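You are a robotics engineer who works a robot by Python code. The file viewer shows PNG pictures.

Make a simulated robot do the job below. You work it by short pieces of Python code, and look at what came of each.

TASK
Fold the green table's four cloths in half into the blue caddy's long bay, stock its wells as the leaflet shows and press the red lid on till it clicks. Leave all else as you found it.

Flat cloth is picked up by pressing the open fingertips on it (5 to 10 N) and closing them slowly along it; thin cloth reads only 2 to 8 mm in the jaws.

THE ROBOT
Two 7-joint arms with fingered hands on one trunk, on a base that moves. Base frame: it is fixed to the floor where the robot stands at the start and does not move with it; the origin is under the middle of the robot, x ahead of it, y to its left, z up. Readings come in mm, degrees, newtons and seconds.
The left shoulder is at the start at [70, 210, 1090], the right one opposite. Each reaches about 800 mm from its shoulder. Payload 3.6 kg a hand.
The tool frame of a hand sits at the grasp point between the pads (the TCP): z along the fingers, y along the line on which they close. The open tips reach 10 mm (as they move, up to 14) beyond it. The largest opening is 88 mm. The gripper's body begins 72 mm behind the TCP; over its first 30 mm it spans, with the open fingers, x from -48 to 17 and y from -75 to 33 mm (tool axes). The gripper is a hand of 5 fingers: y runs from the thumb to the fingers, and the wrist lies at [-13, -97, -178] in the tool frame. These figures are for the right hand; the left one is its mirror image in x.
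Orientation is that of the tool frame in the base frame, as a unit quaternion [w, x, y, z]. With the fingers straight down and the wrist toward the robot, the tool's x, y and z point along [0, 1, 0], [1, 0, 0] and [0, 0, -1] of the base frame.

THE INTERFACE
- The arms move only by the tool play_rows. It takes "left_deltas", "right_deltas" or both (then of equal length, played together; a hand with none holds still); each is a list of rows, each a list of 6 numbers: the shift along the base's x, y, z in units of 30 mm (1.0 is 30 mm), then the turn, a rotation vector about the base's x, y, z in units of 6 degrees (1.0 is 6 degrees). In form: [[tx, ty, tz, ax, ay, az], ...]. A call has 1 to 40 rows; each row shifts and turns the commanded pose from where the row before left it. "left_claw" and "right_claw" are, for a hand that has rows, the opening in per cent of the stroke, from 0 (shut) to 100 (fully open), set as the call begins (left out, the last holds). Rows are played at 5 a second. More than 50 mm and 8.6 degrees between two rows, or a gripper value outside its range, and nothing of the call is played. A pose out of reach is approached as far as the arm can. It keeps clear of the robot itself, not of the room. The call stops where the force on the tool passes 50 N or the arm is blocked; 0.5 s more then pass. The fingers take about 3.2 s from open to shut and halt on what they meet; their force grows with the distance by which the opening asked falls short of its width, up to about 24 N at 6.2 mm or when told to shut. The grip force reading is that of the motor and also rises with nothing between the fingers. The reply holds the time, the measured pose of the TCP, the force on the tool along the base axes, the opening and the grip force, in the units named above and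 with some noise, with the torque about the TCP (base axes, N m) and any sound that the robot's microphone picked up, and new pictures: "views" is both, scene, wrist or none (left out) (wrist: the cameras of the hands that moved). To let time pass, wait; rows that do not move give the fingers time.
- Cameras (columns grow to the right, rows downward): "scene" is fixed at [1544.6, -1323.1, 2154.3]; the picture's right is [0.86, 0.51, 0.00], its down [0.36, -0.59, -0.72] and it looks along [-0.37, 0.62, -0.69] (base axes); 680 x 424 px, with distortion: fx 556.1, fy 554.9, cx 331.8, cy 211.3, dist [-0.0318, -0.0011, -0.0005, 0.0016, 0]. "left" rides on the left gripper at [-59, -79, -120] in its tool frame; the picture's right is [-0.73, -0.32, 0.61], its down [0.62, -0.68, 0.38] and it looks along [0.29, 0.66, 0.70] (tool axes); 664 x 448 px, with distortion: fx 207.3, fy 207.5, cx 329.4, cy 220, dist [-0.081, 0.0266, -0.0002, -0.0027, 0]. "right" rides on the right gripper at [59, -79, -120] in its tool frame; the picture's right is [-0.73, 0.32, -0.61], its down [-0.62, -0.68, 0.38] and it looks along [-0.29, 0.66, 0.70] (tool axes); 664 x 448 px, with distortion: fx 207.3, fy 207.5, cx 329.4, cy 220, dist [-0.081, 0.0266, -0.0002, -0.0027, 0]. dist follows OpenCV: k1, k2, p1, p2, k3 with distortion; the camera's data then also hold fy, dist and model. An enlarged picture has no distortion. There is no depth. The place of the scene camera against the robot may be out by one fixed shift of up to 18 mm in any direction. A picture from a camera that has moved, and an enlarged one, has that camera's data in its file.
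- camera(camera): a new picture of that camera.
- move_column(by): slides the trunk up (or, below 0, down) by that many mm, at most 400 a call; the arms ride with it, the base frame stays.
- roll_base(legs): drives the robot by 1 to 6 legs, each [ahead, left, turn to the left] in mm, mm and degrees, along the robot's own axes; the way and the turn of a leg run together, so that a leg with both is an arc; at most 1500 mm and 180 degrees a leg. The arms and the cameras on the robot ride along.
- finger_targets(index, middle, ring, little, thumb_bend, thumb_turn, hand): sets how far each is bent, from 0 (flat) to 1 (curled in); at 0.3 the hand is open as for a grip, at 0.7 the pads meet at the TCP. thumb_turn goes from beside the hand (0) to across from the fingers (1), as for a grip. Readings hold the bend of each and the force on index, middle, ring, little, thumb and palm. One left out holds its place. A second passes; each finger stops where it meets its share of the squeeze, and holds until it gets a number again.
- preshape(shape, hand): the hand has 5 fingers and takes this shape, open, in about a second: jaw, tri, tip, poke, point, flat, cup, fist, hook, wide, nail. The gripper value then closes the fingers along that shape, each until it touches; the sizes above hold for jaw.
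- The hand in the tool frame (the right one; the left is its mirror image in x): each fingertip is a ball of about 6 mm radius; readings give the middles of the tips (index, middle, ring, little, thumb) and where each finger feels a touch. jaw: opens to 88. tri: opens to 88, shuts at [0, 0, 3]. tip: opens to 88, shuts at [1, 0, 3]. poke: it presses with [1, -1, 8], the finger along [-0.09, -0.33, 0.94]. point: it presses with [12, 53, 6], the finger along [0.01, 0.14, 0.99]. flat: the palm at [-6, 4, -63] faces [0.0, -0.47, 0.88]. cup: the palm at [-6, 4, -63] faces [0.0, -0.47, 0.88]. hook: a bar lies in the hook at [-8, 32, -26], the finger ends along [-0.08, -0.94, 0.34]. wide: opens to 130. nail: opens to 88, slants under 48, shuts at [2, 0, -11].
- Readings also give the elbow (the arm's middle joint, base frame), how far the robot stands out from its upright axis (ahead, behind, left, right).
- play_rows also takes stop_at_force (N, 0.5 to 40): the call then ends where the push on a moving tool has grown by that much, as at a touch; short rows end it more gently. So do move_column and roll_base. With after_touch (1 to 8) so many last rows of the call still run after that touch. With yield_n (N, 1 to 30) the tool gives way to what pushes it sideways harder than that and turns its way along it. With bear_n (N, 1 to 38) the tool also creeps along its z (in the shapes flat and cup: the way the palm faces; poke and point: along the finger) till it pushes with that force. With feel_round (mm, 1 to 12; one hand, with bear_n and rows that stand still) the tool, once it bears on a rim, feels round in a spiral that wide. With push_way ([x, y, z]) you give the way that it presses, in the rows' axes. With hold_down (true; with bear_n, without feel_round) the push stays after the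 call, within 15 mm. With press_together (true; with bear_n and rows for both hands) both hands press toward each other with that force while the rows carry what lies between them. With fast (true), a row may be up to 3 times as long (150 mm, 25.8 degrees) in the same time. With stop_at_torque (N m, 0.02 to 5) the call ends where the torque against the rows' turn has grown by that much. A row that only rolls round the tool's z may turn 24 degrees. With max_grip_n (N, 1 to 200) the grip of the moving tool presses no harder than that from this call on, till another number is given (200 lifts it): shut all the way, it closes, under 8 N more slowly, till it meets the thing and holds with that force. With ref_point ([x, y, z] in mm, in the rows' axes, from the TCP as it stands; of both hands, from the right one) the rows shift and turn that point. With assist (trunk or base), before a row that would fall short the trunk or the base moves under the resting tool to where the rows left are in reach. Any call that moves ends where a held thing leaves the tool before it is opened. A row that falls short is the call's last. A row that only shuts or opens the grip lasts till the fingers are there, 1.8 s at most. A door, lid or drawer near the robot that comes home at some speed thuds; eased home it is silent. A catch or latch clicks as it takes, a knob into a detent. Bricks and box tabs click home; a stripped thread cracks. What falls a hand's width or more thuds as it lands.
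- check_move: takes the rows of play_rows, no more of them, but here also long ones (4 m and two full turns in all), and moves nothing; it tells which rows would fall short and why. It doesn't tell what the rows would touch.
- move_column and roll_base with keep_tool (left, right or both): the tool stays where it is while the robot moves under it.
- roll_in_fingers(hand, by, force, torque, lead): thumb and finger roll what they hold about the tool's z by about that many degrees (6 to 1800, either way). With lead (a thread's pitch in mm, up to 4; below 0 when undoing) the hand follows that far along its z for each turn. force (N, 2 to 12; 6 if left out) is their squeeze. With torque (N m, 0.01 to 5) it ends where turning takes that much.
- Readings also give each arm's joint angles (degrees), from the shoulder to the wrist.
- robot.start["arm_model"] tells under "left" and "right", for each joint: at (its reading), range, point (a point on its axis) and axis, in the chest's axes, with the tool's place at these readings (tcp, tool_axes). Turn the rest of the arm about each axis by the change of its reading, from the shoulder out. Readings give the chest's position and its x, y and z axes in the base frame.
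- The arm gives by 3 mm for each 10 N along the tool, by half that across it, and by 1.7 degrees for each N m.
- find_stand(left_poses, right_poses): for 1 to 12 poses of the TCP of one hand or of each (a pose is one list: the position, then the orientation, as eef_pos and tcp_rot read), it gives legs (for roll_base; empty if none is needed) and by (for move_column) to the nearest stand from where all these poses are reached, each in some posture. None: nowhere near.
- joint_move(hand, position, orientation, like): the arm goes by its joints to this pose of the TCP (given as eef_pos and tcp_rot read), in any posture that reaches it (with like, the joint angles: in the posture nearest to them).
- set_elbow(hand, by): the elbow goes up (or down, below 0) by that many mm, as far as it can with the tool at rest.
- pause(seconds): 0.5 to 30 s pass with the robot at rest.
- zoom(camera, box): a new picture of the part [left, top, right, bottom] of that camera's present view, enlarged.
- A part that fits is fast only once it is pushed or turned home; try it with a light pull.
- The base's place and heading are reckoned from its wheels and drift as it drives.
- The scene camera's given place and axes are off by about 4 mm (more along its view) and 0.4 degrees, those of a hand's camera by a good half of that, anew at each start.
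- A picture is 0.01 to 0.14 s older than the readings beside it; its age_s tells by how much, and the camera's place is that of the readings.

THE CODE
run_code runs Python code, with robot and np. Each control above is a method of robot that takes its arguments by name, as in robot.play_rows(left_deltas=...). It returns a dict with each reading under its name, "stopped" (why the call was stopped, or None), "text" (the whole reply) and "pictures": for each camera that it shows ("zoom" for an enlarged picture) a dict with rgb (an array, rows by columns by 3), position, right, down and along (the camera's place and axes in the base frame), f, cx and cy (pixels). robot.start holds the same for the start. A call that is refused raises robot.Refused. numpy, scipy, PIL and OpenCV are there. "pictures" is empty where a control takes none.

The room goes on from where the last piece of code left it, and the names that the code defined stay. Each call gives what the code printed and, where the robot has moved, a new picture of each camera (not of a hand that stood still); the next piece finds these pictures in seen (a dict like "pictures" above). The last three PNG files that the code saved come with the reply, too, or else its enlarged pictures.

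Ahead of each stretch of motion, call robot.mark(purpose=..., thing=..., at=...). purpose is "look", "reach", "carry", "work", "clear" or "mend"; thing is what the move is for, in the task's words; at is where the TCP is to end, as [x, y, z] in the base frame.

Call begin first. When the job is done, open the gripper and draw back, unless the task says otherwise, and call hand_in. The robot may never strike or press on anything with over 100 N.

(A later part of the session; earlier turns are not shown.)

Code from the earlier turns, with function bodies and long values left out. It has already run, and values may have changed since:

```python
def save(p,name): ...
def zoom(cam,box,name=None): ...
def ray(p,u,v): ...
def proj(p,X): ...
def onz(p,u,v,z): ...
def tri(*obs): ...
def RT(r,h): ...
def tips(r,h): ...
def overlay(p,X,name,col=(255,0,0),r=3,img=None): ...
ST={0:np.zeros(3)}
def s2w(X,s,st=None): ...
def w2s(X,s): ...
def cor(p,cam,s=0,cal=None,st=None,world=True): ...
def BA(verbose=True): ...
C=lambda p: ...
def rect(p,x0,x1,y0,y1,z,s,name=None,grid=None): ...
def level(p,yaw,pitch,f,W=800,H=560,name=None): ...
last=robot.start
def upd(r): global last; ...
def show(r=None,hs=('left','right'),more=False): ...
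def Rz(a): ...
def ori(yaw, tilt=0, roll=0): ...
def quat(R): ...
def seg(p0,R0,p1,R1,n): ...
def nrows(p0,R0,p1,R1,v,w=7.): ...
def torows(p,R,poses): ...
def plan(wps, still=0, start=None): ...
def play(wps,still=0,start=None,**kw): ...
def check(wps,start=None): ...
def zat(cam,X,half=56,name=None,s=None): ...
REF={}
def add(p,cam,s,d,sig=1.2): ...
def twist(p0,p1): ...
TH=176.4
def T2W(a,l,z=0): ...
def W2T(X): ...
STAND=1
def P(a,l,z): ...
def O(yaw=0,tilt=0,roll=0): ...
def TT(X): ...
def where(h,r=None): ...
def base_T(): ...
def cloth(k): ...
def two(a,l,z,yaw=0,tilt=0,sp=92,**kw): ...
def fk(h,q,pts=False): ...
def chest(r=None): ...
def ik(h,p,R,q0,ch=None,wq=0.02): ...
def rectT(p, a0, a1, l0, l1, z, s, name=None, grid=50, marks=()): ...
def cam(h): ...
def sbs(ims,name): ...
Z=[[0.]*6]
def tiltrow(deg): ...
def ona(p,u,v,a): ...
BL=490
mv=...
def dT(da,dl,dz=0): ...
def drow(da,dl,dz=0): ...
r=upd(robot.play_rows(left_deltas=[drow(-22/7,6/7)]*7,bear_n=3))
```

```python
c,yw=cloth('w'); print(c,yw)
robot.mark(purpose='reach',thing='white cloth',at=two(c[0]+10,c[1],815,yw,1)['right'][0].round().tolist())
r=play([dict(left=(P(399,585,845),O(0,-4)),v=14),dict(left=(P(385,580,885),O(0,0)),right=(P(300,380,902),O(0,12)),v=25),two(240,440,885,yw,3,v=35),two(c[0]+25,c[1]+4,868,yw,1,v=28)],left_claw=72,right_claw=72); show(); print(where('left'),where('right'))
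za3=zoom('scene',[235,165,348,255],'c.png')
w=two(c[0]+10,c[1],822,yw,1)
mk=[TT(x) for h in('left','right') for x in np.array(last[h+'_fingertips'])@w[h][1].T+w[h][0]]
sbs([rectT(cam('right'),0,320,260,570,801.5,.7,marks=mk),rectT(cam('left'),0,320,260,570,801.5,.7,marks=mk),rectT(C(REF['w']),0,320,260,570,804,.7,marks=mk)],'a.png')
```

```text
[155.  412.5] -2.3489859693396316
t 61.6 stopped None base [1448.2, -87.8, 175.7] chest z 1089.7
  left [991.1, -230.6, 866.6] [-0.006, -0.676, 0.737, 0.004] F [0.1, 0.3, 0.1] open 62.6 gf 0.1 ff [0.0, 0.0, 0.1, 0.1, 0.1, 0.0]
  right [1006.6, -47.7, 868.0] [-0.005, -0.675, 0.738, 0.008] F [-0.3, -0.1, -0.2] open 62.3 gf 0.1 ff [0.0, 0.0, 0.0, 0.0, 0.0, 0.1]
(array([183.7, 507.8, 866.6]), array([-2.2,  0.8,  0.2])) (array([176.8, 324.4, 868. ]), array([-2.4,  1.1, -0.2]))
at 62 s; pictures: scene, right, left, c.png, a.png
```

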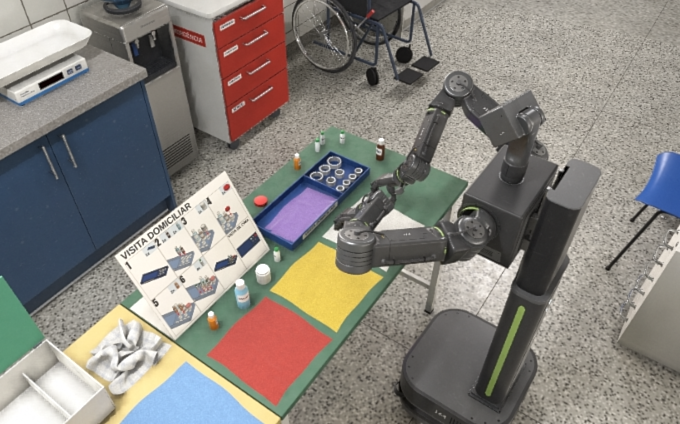

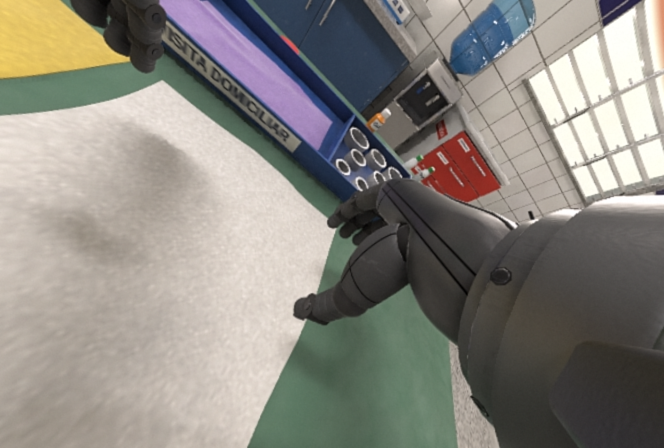

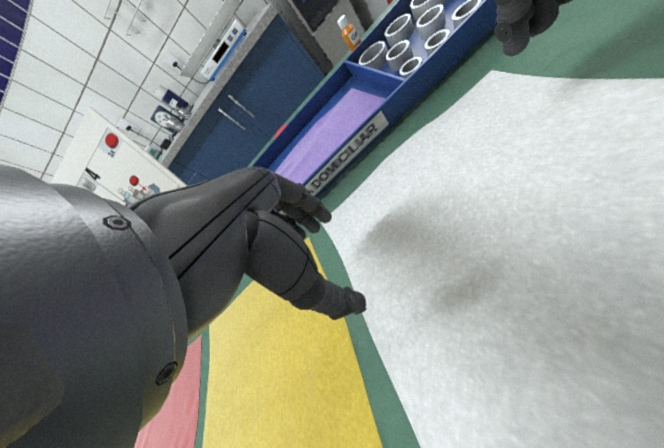

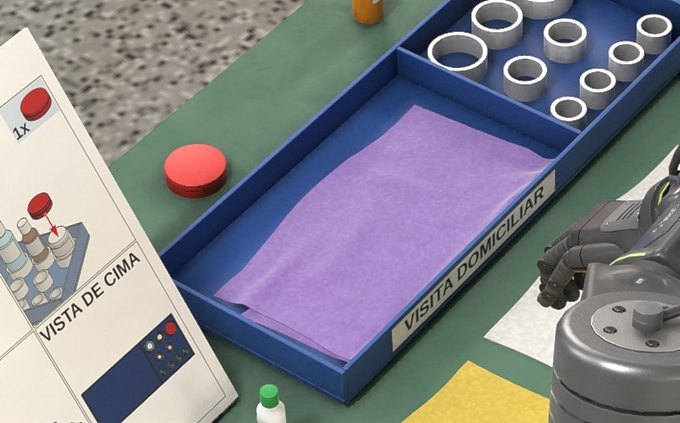

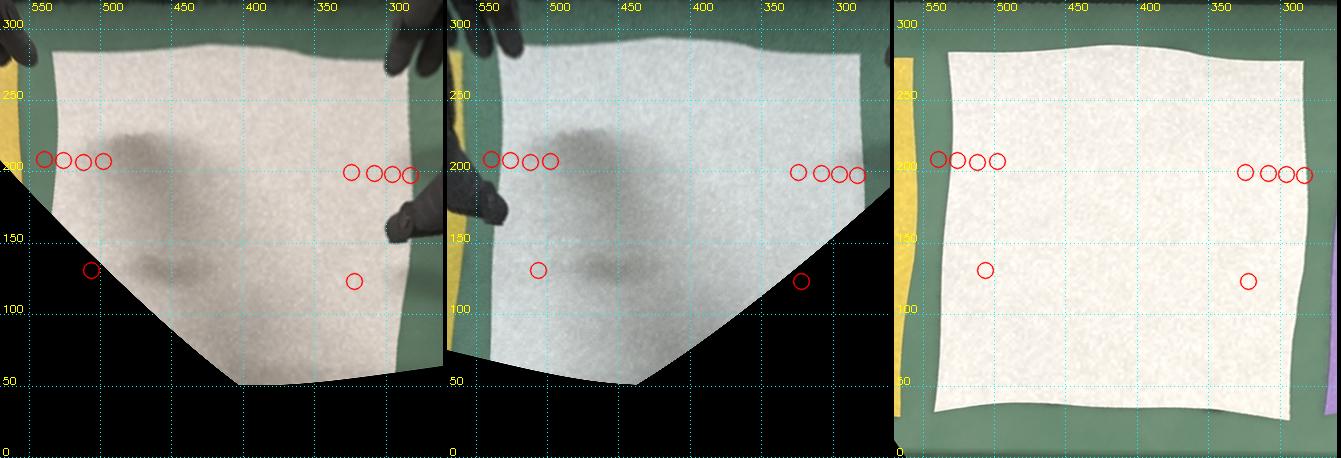

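```python
print([W2T(onz(C(za3),u,v,811)) for u,v in[(215,297),(243,312),(415,105),(350,360),(555,158)]])
rectT(C(za3),300,520,320,660,811,.4,'a.png')
zoom('right',[150,0,370,160],'b.png'); zoom('left',[260,70,400,200],'c.png');
```

```text
[array([460.4, 614. , 811. ]), array([434.5, 614.3, 811. ]), array([464.7, 366.6, 811. ]), array([343.6, 608.4, 811. ]), array([341.9, 355.6, 811. ])]
at 62 s; pictures: a.png, b.png, c.png
```

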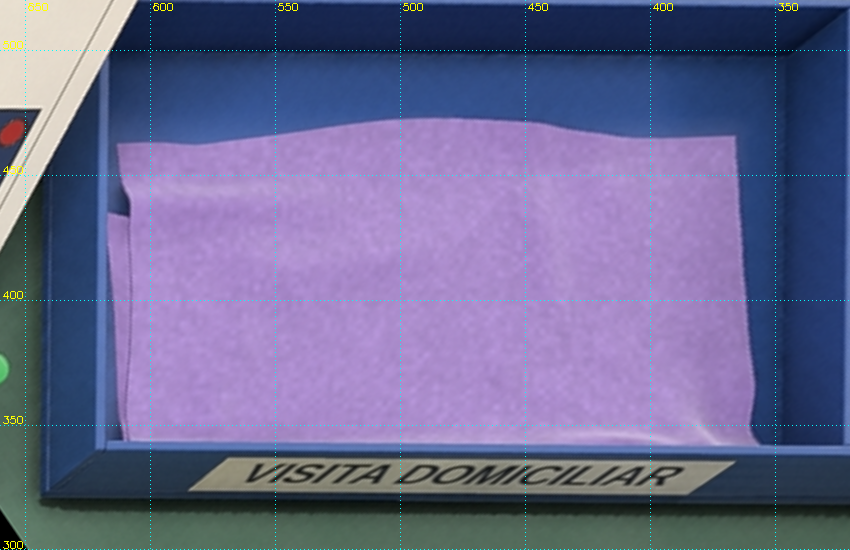

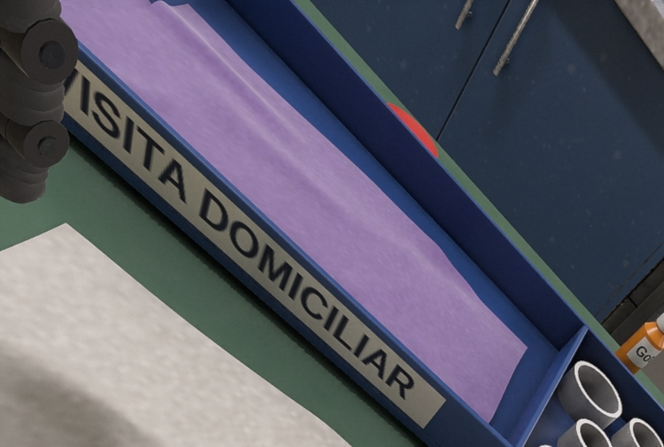

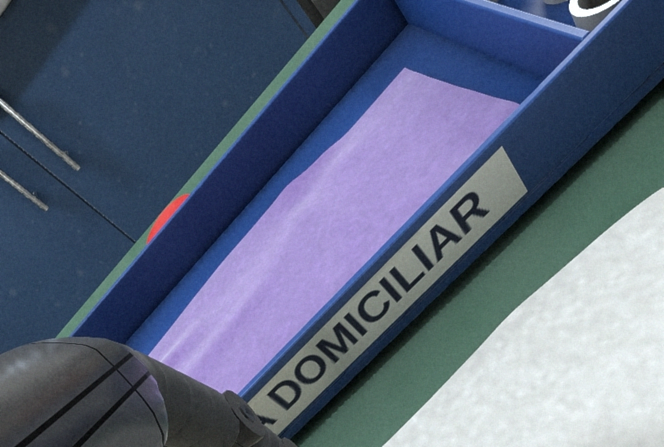

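```python
def pinch(c,yw,tilt=1.0,z=812.5,n=7,F=7):
    r=play([two(*c,830,yw,tilt,v=20),two(*c,z,yw,tilt,v=9)])
    r=upd(robot.play_rows(left_deltas=Z*n,right_deltas=Z*n,bear_n=F)); show(more=True); print(where('left'),where('right'))
    return r
def shut(F=7,n=14):
    r=upd(robot.play_rows(left_deltas=Z*n,right_deltas=Z*n,bear_n=F,left_claw=0,right_claw=0)); show(more=True); return r
c=np.array([167.,409.5]); yw=-2.0
robot.mark(purpose='reach',thing='white cloth',at=two(*c,810,yw,1)['right'][0].round().tolist())
r=pinch(c,yw)
```

```text
t 65.1 stopped None base [1448.2, -87.8, 175.7] chest z 1090.0
  left [1007.3, -224.2, 810.8] [-0.002, -0.676, 0.737, 0.006] F [4.9, -0.1, 9.7] open 61.6 gf 7.2 ff [0.1, 0.1, 0.0, 0.0, 0.1, 0.0]
    joints [100.3, 54.4, -125.3, 135.3, 33.3, -66.6, 98.3] elbow [1150.0, -509.0, 1109.0] T [-0.06, -0.25, 0.03] tips [[-4.9, 31.7, 4.6], [8.8, 35.0, 3.2], [23.6, 32.7, 0.3], [35.7, 33.9, -11.8], [0.5, -35.3, 2.8]]
  right [1020.3, -41.5, 810.1] [-0.005, -0.677, 0.736, 0.004] F [-0.3, 1.4, 6.9] open 66.2 gf 5.5 ff [0.0, 0.1, 0.0, 0.0, 0.0, 0.1]
    joints [106.2, 13.3, -126.3, 122.7, 47.8, -71.0, 124.4] elbow [1104.0, 201.0, 1158.0] T [-0.02, -0.01, -0.01] tips [[5.2, 38.4, 2.8], [-9.1, 37.7, 3.7], [-23.3, 37.6, -0.5], [-36.3, 37.9, -10.7], [-0.1, -37.2, 2.7]]
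(array([167.8, 500.6, 810.8]), array([-2.2,  0.7, -0.3])) (array([163.4, 317.5, 810.1]), array([-2.1,  0.7,  0.1]))
at 65 s; pictures: scene, right, left
```

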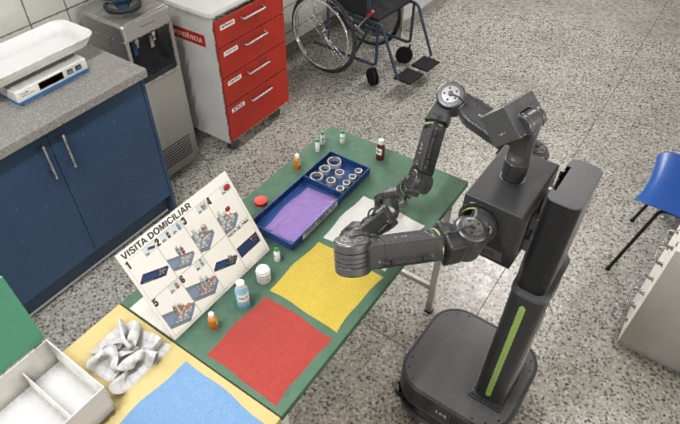

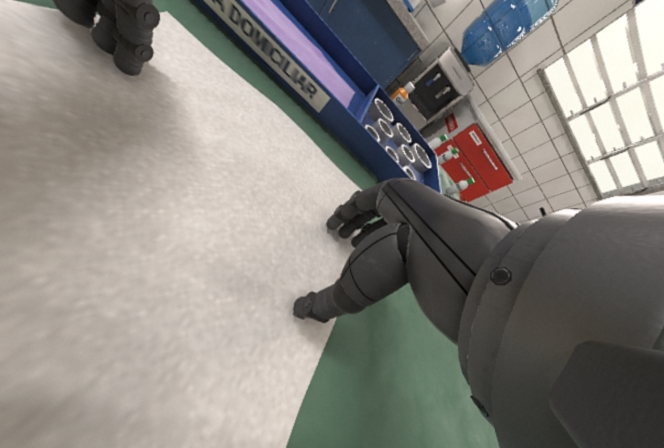

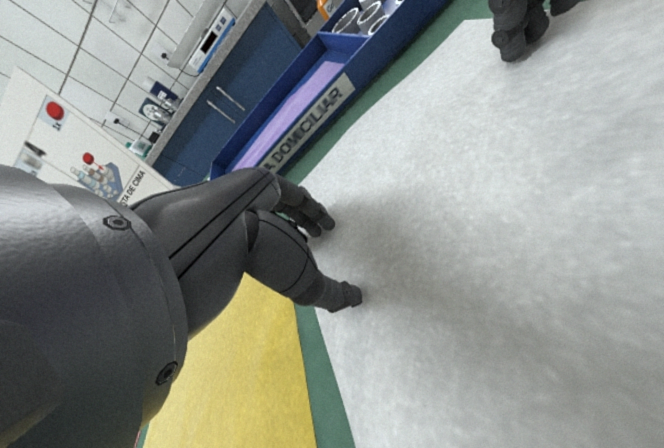

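```python
robot.mark(purpose='work',thing='white cloth',at=two(*c,810,yw,1)['right'][0].round().tolist())
r=shut(); print(where('left'),where('right'))
sbs([rectT(cam('right'),0,320,260,570,801.5,.7),rectT(cam('left'),0,320,260,570,801.5,.7)],'a.png')
```

```text
t 68.5 stopped None base [1448.2, -87.8, 175.7] chest z 1089.9
  left [1004.8, -223.4, 809.1] [-0.005, -0.676, 0.737, 0.011] F [-1.3, 1.8, 7.1] open 0.0 gf 24.3 ff [0.0, 0.0, 0.1, 0.0, 0.0, 0.1]
    joints [99.7, 54.4, -125.2, 135.2, 32.0, -66.8, 98.9] elbow [1149.0, -509.0, 1107.0] T [0.01, 0.05, 0.03] tips [[-4.6, 1.9, 2.4], [9.5, -3.5, -1.0], [23.2, 0.2, 0.9], [35.0, 0.6, -10.1], [0.1, 10.0, -5.0]]
  right [1019.5, -41.1, 808.9] [-0.007, -0.678, 0.735, 0.005] F [-2.9, 0.2, 5.6] open 0.0 gf 23.8 ff [0.0, 0.0, 0.0, 0.1, 0.1, 0.0]
    joints [106.0, 13.3, -126.4, 122.9, 47.2, -71.2, 124.6] elbow [1103.0, 201.0, 1157.0] T [-0.02, 0.08, 0.04] tips [[5.1, 1.8, 2.1], [-9.8, 3.4, 2.1], [-22.9, -1.7, -0.4], [-35.9, 1.3, -9.7], [-1.5, 7.9, -4.2]]
(array([170.3, 500. , 809.1]), array([-2.2,  1.3, -0.4])) (array([164.2, 317.2, 808.9]), array([-1.9,  1. ,  0.2]))
at 69 s; pictures: scene, right, left, a.png
```

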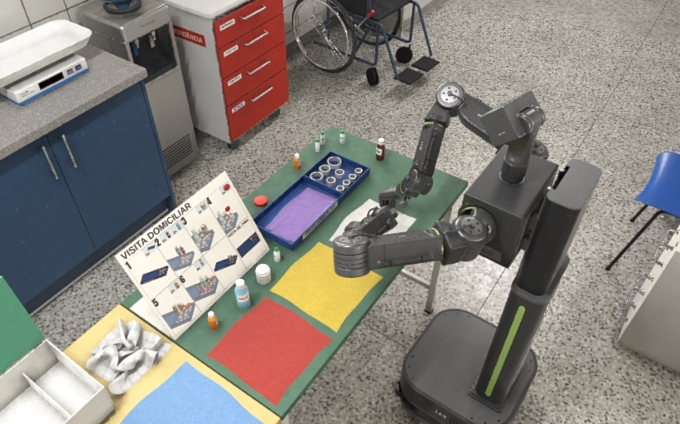

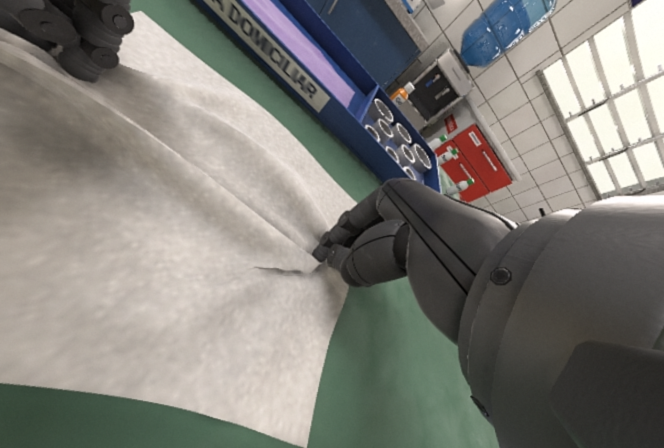

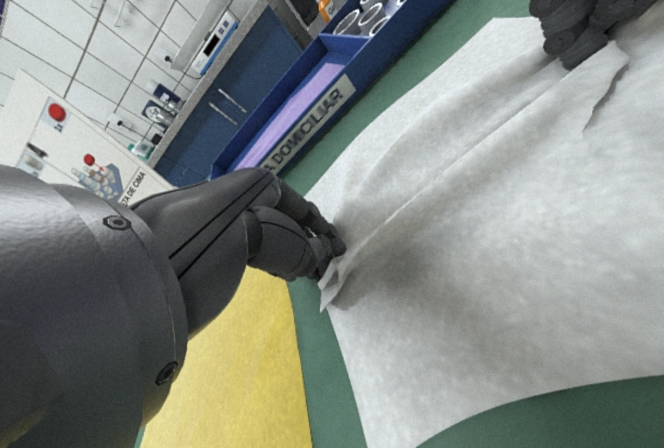

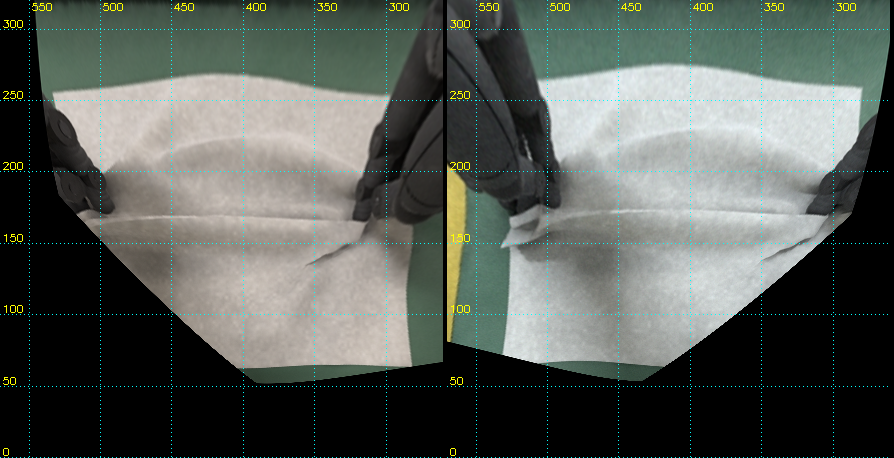

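```python
robot.mark(purpose='carry',thing='white cloth',at=two(c[0]+45,c[1]+20,985,yw,10)['right'][0].round().tolist())
r=play([two(*c,835,yw,1,v=9),two(c[0]+12,c[1]+5,900,yw,4,v=17),two(c[0]+50,c[1]+20,985,yw,12,v=22)]); show(more=True); print(where('left'),where('right'))
za1=zoom('right',[100,170,400,400],'a.png');za2=zoom('left',[280,170,600,400],'b.png');za3=zoom('scene',[315,155,428,245],'c.png')
```

```text
t 69.5 stopped stopped in row 3 (right hand): the held thing left the tool; the commanded pose is now the measured one base [1448.2, -87.8, 175.7] chest z 1089.8
  left [1005.5, -226.2, 829.6] [-0.005, -0.679, 0.734, 0.003] F [0.4, 0.2, -0.1] open 0.0 gf 24.0 ff [0.0, 0.0, 0.0, 0.1, 0.1, 0.1]
    joints [102.9, 55.4, -123.6, 136.7, 37.3, -68.5, 96.4] elbow [1154.0, -512.0, 1118.0] T [-0.02, 0.05, 0.02] tips [[-4.6, 1.9, 2.4], [9.5, -3.5, -1.0], [23.0, -0.9, 0.0], [35.0, 0.6, -10.1], [1.0, 10.1, -4.3]]
  right [1020.5, -41.8, 830.1] [-0.005, -0.678, 0.735, 0.003] F [0.3, 0.1, -1.3] open 0.0 gf 24.2 ff [0.1, 0.0, 0.0, 0.1, 0.1, 0.1]
    joints [108.5, 14.6, -124.2, 124.5, 50.6, -71.8, 122.7] elbow [1108.0, 206.0, 1171.0] T [-0.04, 0.12, 0.01] tips [[5.1, 1.8, 2.1], [-9.8, 3.4, 2.1], [-22.9, -1.7, -0.4], [-35.9, 1.3, -9.7], [-1.5, 7.9, -4.2]]
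(array([169.5, 502.7, 829.6]), array([-1.8,  0.6,  0.2])) (array([163.2, 317.8, 830.1]), array([-1.9,  0.6,  0.2]))
at 69 s; pictures: scene, right, left, a.png, b.png, c.png
```

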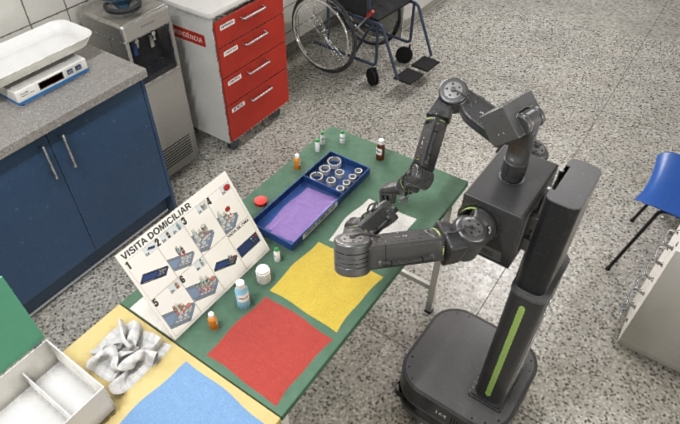

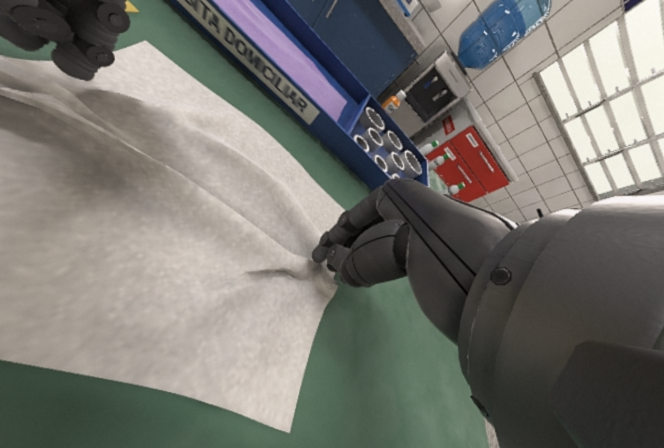

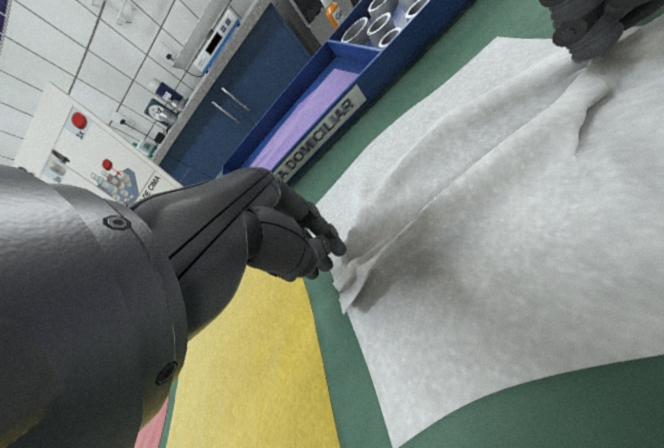

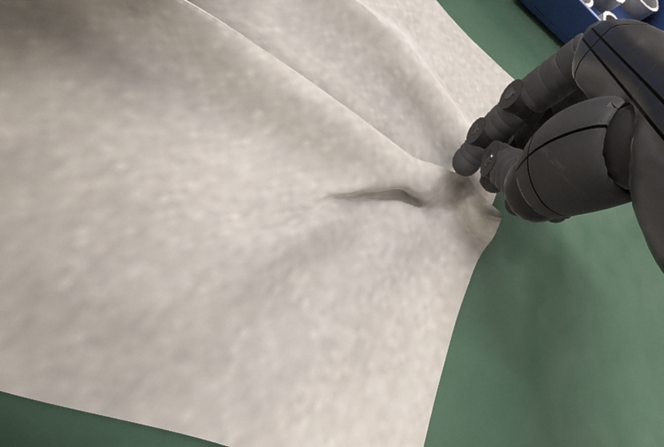

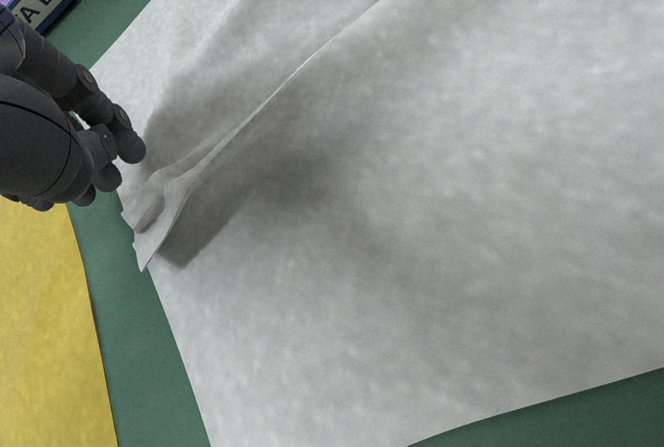

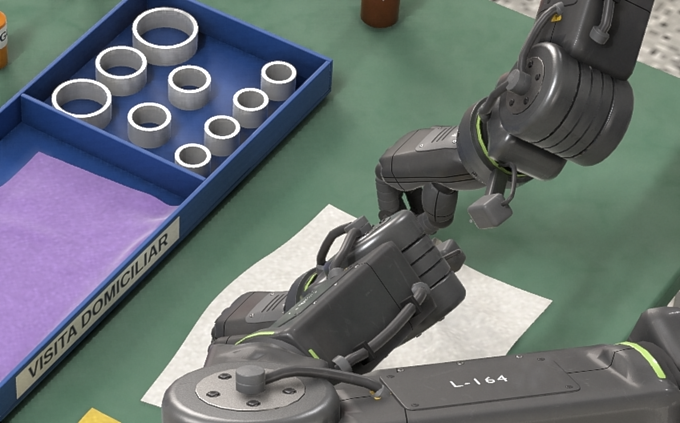

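```python
cr=cam('right');clf=cam('left')
zr=zoom('right',[0,20,360,320]);zl=zoom('left',[300,20,664,330])
sbs([rectT(cor(zr,'right',1),30,300,260,570,803,.45),rectT(cor(zl,'left',1),30,300,260,570,803,.45)],'a.png')
save(zr,'b.png');save(zl,'c.png')
```

```text
at 69 s; pictures: a.png, b.png, c.png
```

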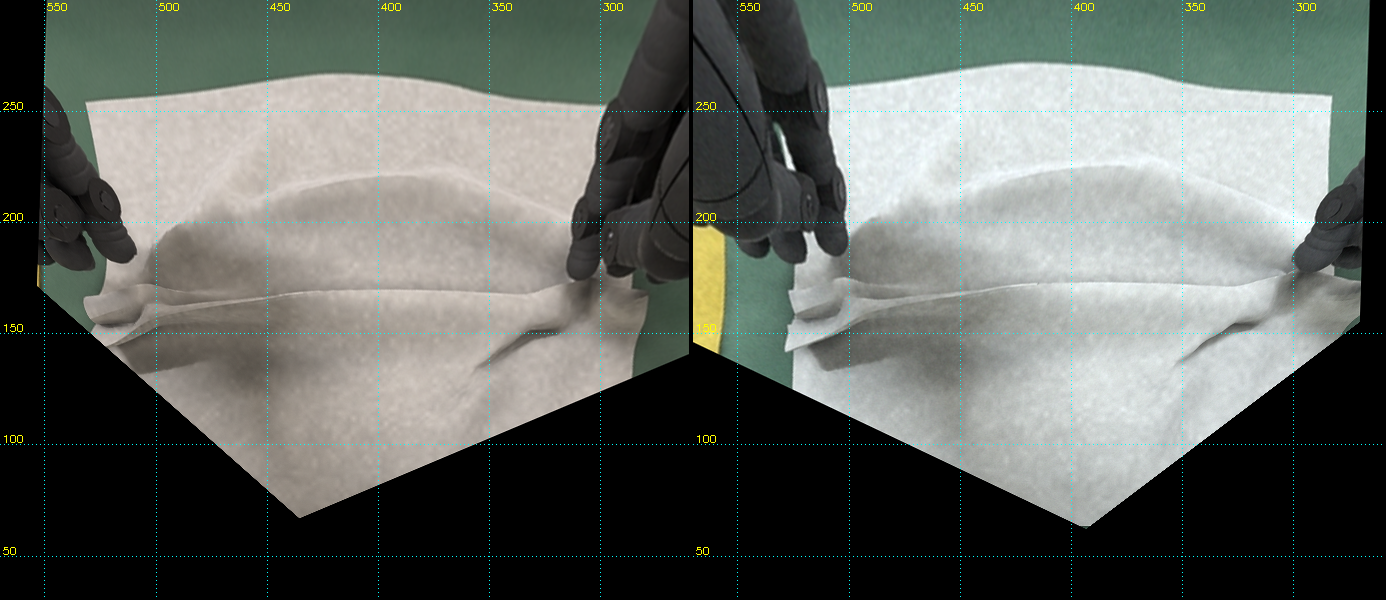

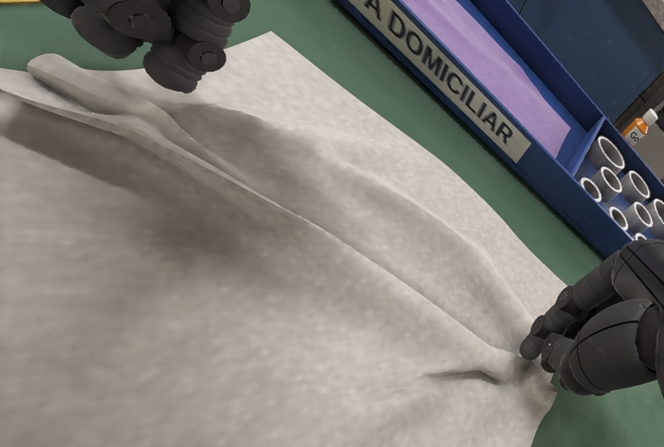

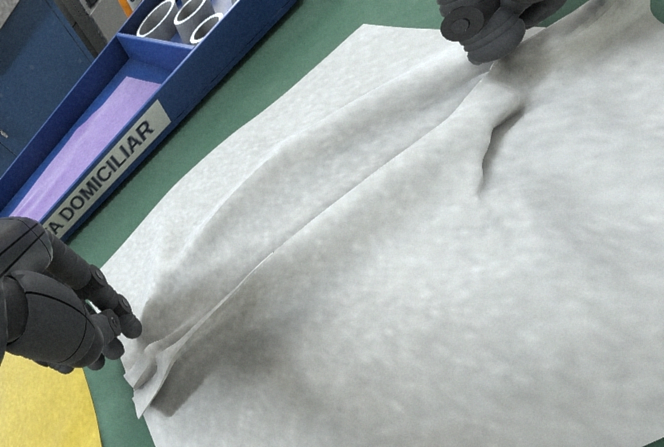

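```python
c=np.array([154.,409.5]); yw=-1.0
robot.mark(purpose='mend',thing='white cloth',at=two(*c,810,yw,0.6)['right'][0].round().tolist())
r=play([two(*c,832,yw,0.6,n=5)],left_claw=36,right_claw=36,still=2); show(more=True)
r=play([two(*c,812,yw,0.6,v=8)])
r=upd(robot.play_rows(left_deltas=Z*6,right_deltas=Z*6,bear_n=5)); show(more=True); print(where('left'),where('right'))
```

```text
t 71.6 stopped None base [1448.2, -87.8, 175.7] chest z 1089.9
  left [1019.4, -226.1, 831.9] [-0.004, -0.682, 0.731, 0.002] F [0.3, 0.4, 0.1] open 29.9 gf 0.1 ff [0.0, 0.0, 0.0, 0.0, 0.0, 0.0]
    joints [102.6, 56.1, -123.4, 139.6, 36.7, -70.9, 98.0] elbow [1157.0, -515.0, 1116.0] T [-0.05, 0.03, 0.02] tips [[-4.3, 21.5, 3.8], [8.2, 22.1, 3.0], [23.0, 22.9, 1.5], [35.4, 23.4, -10.1], [-0.3, -22.3, 3.0]]
  right [1031.5, -42.2, 832.1] [-0.004, -0.685, 0.729, 0.004] F [-0.1, -0.4, -1.0] open 31.3 gf 0.0 ff [0.1, 0.0, 0.1, 0.0, 0.0, 0.0]
    joints [108.8, 14.8, -123.9, 126.7, 50.3, -72.7, 123.3] elbow [1109.0, 207.0, 1172.0] T [0.03, 0.08, -0.02] tips [[5.6, 22.1, 3.3], [-10.4, 22.9, 3.2], [-22.7, 22.2, 0.1], [-36.6, 23.8, -9.9], [-0.5, -21.4, 3.5]]
t 74.4 stopped None base [1448.2, -87.8, 175.7] chest z 1089.9
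  left [1019.3, -225.4, 810.9] [-0.002, -0.685, 0.728, 0.007] F [0.5, 0.1, 5.4] open 31.7 gf 0.0 ff [0.0, 0.0, 0.1, 0.0, 0.4, 0.0]
    joints [98.5, 55.4, -124.0, 138.0, 31.9, -70.2, 100.2] elbow [1153.0, -512.0, 1103.0] T [-0.04, -0.08, 0.03] tips [[-4.8, 21.4, 3.2], [8.2, 22.1, 3.0], [23.0, 22.9, 1.5], [35.4, 23.4, -10.1], [-0.3, -22.3, 3.0]]
  right [1030.9, -41.9, 810.0] [-0.004, -0.685, 0.729, 0.003] F [0.7, 0.5, 3.7] open 32.8 gf 0.1 ff [0.1, 0.1, 0.0, 0.1, 0.8, 0.0]
    joints [105.3, 14.0, -125.5, 125.0, 46.7, -72.8, 124.4] elbow [1103.0, 204.0, 1154.0] T [-0.08, 0.05, 0.02] tips [[5.5, 21.2, 2.9], [-8.2, 22.2, 2.9], [-22.7, 22.2, 0.1], [-36.6, 23.8, -9.9], [-0.1, -22.0, 1.8]]
(array([155.8, 501.3, 810.9]), array([-0.8,  0.7, -0.4])) (array([152.8, 317.4, 810. ]), array([-0.9,  0.6,  0.1]))
at 74 s; pictures: scene, right, left
```

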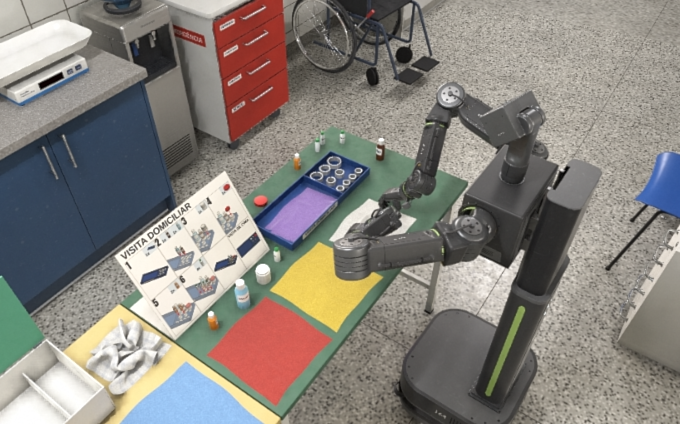

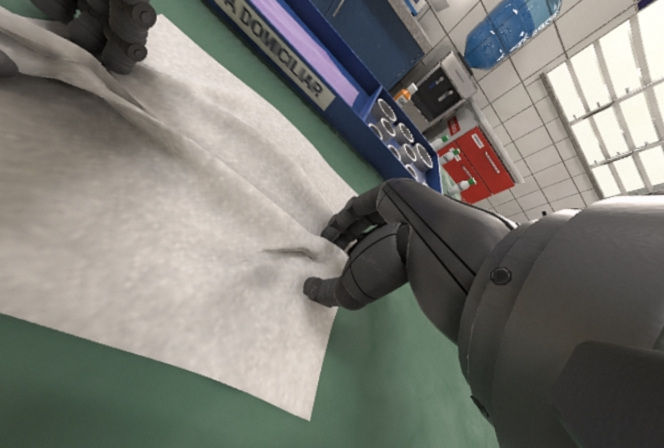

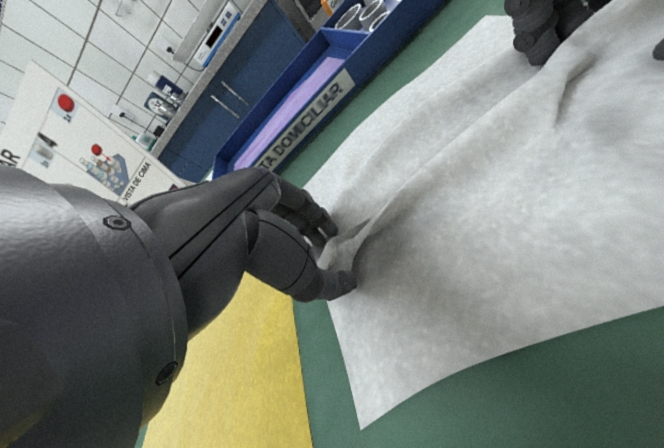

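```python
rows=[tiltrow(0.1)]*5+Z*5
r=upd(robot.play_rows(left_deltas=rows,right_deltas=rows,bear_n=5,left_claw=96,right_claw=96)); show(more=True); print(where('left'),where('right'))
sbs([rectT(cam('right'),0,320,260,570,802,.6),rectT(cam('left'),0,320,260,570,802,.6)],'a.png')
```

```text
t 77.1 stopped None base [1448.2, -87.8, 175.7] chest z 1089.8
  left [1019.6, -225.0, 810.0] [-0.005, -0.685, 0.728, 0.007] F [1.2, -0.6, 4.2] open 78.1 gf 1.0 ff [0.1, 0.0, 0.1, 0.1, 0.0, 0.0]
    joints [98.1, 55.0, -123.9, 138.0, 31.6, -70.6, 100.4] elbow [1151.0, -511.0, 1102.0] T [0.01, -0.01, 0.0] tips [[-4.5, 42.6, 4.5], [10.6, 45.9, 2.4], [22.5, 40.2, -0.2], [36.7, 39.0, -11.5], [0.6, -47.0, 1.8]]
  right [1031.3, -41.7, 809.3] [-0.006, -0.681, 0.732, 0.008] F [1.7, -0.4, 3.5] open 81.4 gf 0.7 ff [0.0, 0.0, 0.1, 0.0, 0.3, 0.0]
    joints [105.0, 13.7, -125.5, 125.1, 46.1, -73.8, 125.2] elbow [1103.0, 203.0, 1152.0] T [-0.02, 0.01, 0.01] tips [[4.4, 41.4, 5.1], [-8.9, 44.7, 3.4], [-23.2, 39.1, 0.7], [-35.7, 41.0, -11.9], [0.4, -47.7, 2.8]]
(array([155.5, 500.9, 810. ]), array([-0.8,  1. , -0.1])) (array([152.4, 317.2, 809.3]), array([-1.4,  1.1, -0.1]))
at 77 s; pictures: scene, right, left, a.png
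```

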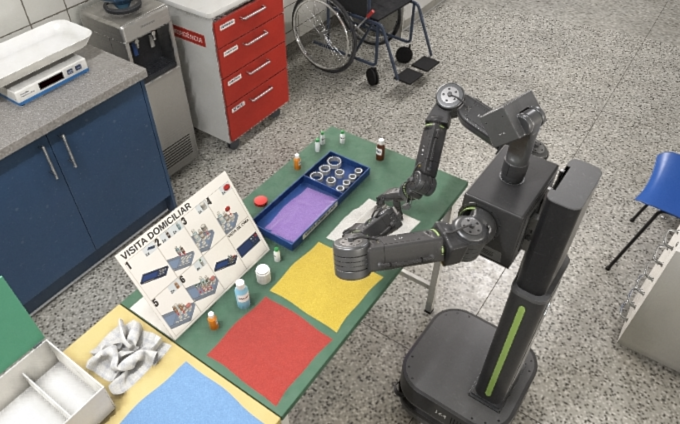

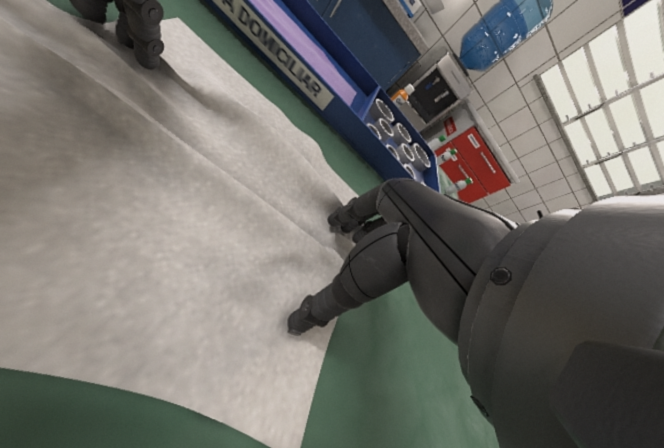

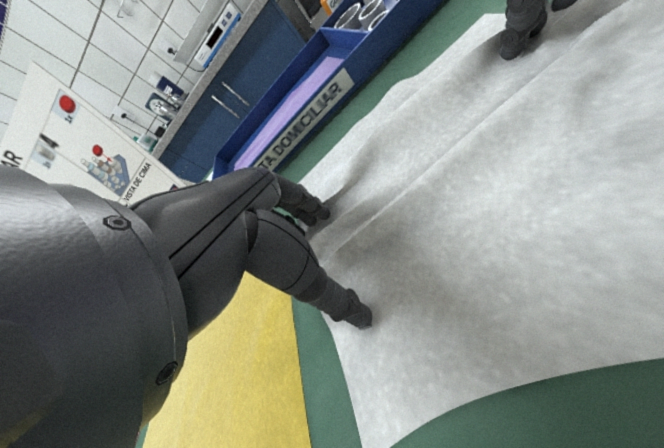

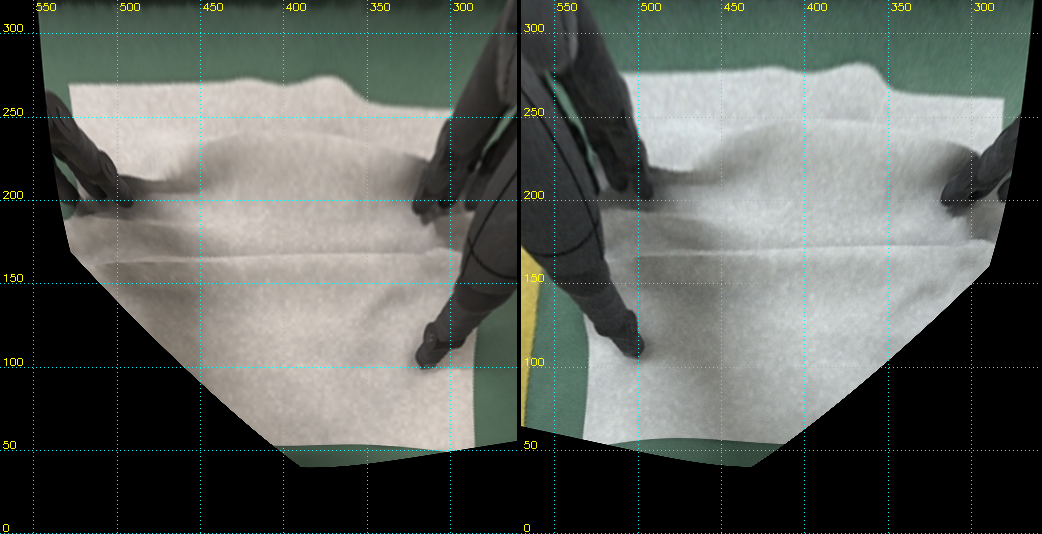

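```python
c=np.array([168.,408.5]); yw=-1.0
robot.mark(purpose='mend',thing='white cloth',at=two(*c,810,yw,0.3)['right'][0].round().tolist())
r=play([two(154,409.5,826,yw,0.6,n=2)])
r=play([two(*c,828,yw,0.3,n=4)],left_claw=62,right_claw=62,still=2); show(more=True)
mk=[TT(x) for h in('left','right') for x in tips(last,h)]
sbs([rectT(cam('right'),0,320,260,570,802,.6,marks=mk),rectT(cam('left'),0,320,260,570,802,.6,marks=mk)],'a.png')
```

```text
t 79.7 stopped None base [1448.2, -87.8, 175.7] chest z 1089.9
  left [1005.3, -224.4, 828.2] [0.0, -0.682, 0.731, 0.003] F [0.6, 0.1, -0.1] open 54.7 gf 0.1 ff [0.0, 0.0, 0.0, 0.0, 0.0, 0.0]
    joints [101.0, 55.5, -121.6, 136.4, 37.6, -69.1, 96.1] elbow [1154.0, -512.0, 1112.0] T [-0.01, 0.07, 0.01] tips [[-4.6, 32.8, 4.1], [8.7, 32.8, 2.9], [23.0, 33.8, 0.4], [35.6, 35.3, -10.0], [0.2, -33.8, 2.9]]
  right [1017.4, -40.9, 828.0] [-0.002, -0.685, 0.729, -0.001] F [0.2, 1.2, -0.8] open 54.0 gf 0.1 ff [0.0, 0.0, 0.1, 0.0, 0.0, 0.0]
    joints [107.3, 15.9, -123.4, 123.8, 50.1, -71.3, 120.1] elbow [1108.0, 213.0, 1164.0] T [-0.18, 0.08, 0.1] tips [[5.2, 32.8, 4.2], [-8.3, 32.9, 3.9], [-23.3, 33.4, -0.3], [-37.0, 35.7, -9.9], [0.4, -33.4, 1.8]]
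at 80 s; pictures: scene, right, left, a.png
```

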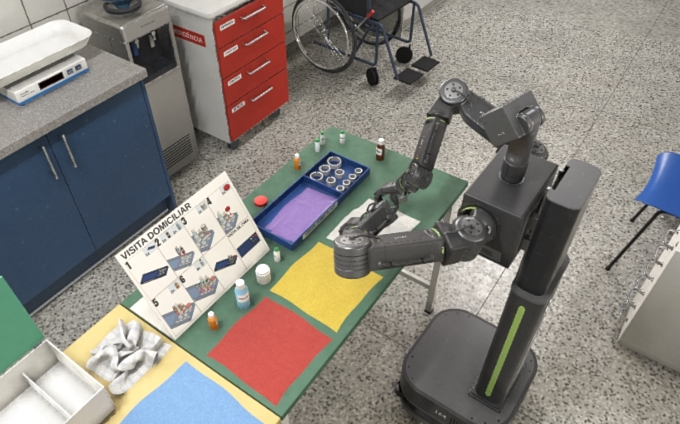

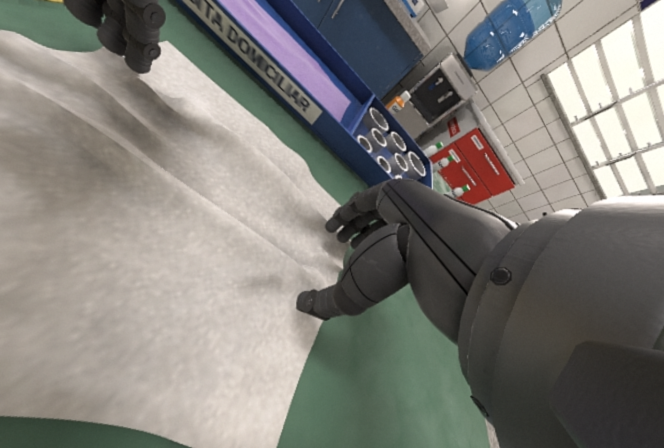

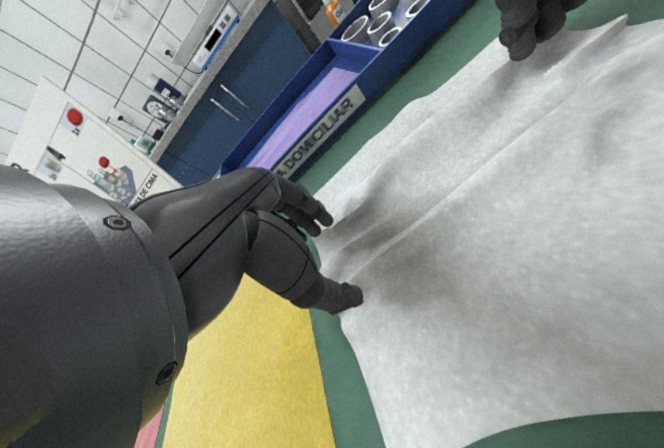

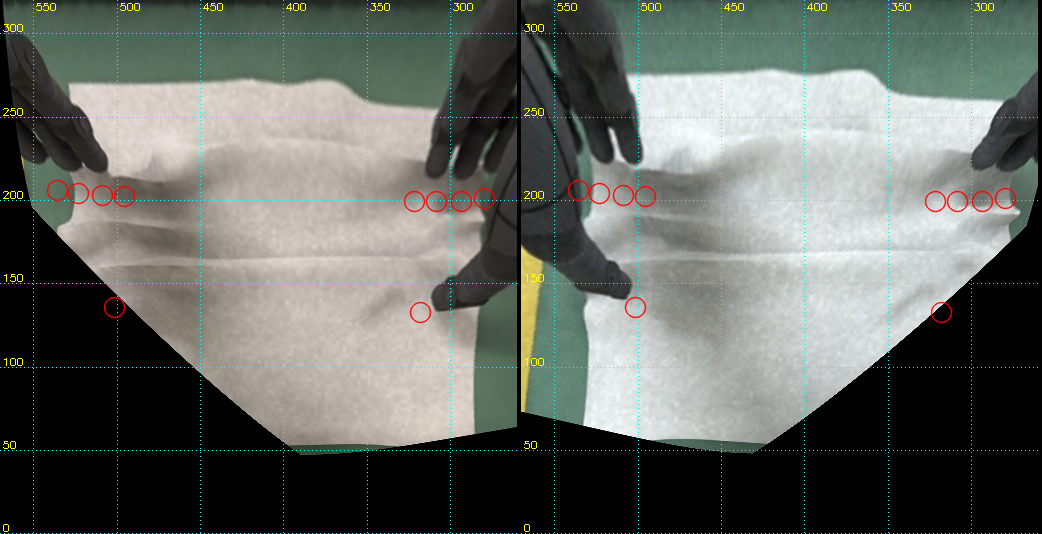

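```python
c=np.array([166.,408.5])
robot.mark(purpose='work',thing='white cloth',at=two(*c,810,yw,0.3)['right'][0].round().tolist())
r=play([two(*c,812,yw,0.3,v=8)])
r=upd(robot.play_rows(left_deltas=Z*6,right_deltas=Z*6,bear_n=6)); show(more=True)
r=upd(robot.play_rows(left_deltas=Z*9,right_deltas=Z*9,bear_n=6,left_claw=16,right_claw=16)); show(more=True); print(where('left'),where('right'))
sbs([rectT(cam('right'),0,320,260,570,802,.6),rectT(cam('left'),0,320,260,570,802,.6)],'a.png')
zoom('right',[250,190,400,320],'b.png');zoom('left',[265,190,415,320],'c.png');
```

```text
t 82.6 stopped None base [1448.2, -87.8, 175.7] chest z 1089.4
  left [1006.8, -224.1, 810.7] [-0.006, -0.685, 0.729, 0.001] F [0.4, -1.7, 5.1] open 53.3 gf 0.1 ff [0.0, 0.1, 0.0, 0.0, 0.0, 0.1]
    joints [97.8, 54.3, -122.2, 135.4, 33.7, -69.9, 98.2] elbow [1148.0, -508.0, 1101.0] T [-0.02, 0.17, 0.03] tips [[-5.0, 33.4, 1.8], [8.7, 32.8, 2.9], [23.0, 33.8, 0.4], [35.6, 35.3, -10.0], [0.8, -34.0, 1.6]]
  right [1019.3, -40.0, 809.7] [-0.001, -0.685, 0.729, 0.004] F [0.3, 0.7, 5.8] open 54.4 gf 0.0 ff [0.1, 0.0, 0.0, 0.1, 0.0, 0.0]
    joints [105.2, 14.7, -125.3, 122.9, 47.4, -71.4, 121.9] elbow [1104.0, 208.0, 1153.0] T [-0.02, 0.07, 0.01] tips [[5.2, 32.8, 4.2], [-9.0, 32.8, 2.8], [-23.3, 33.4, -0.3], [-37.0, 35.7, -9.9], [0.4, -33.4, 1.8]]
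t 86.4 stopped None base [1448.2, -87.8, 175.7] chest z 1089.4
  left [1006.3, -223.9, 810.8] [-0.005, -0.685, 0.729, 0.001] F [-1.5, -1.1, 5.3] open 3.2 gf 0.2 ff [0.0, 0.0, 0.1, 0.0, 0.0, 0.0]
    joints [97.6, 54.4, -121.9, 135.4, 33.9, -69.8, 97.9] elbow [1149.0, -508.0, 1101.0] T [-0.06, 0.11, 0.07] tips [[-4.6, 3.1, 3.8], [8.7, 7.4, 2.9], [22.4, -1.6, -0.7], [35.6, 0.3, -10.1], [0.0, -10.5, 2.1]]
  right [1018.9, -39.8, 810.1] [-0.003, -0.684, 0.73, 0.006] F [-2.7, 2.1, 6.3] open 6.8 gf 0.4 ff [0.5, 0.0, 0.0, 0.0, 0.0, 0.2]
    joints [105.1, 14.7, -125.2, 123.1, 47.0, -71.8, 122.2] elbow [1104.0, 208.0, 1152.0] T [-0.06, 0.2, 0.03] tips [[4.4, 10.5, 3.6], [-8.7, 8.5, 3.0], [-23.4, 3.2, -0.6], [-35.9, 4.6, -9.9], [0.0, -9.5, 2.4]]
(array([168.8, 500.4, 810.8]), array([-0.9,  0.5,  0.3])) (array([164.9, 315.9, 810.1]), array([-1. ,  0.7, -0.2]))
at 86 s; pictures: scene, right, left, a.png, b.png, c.png
```

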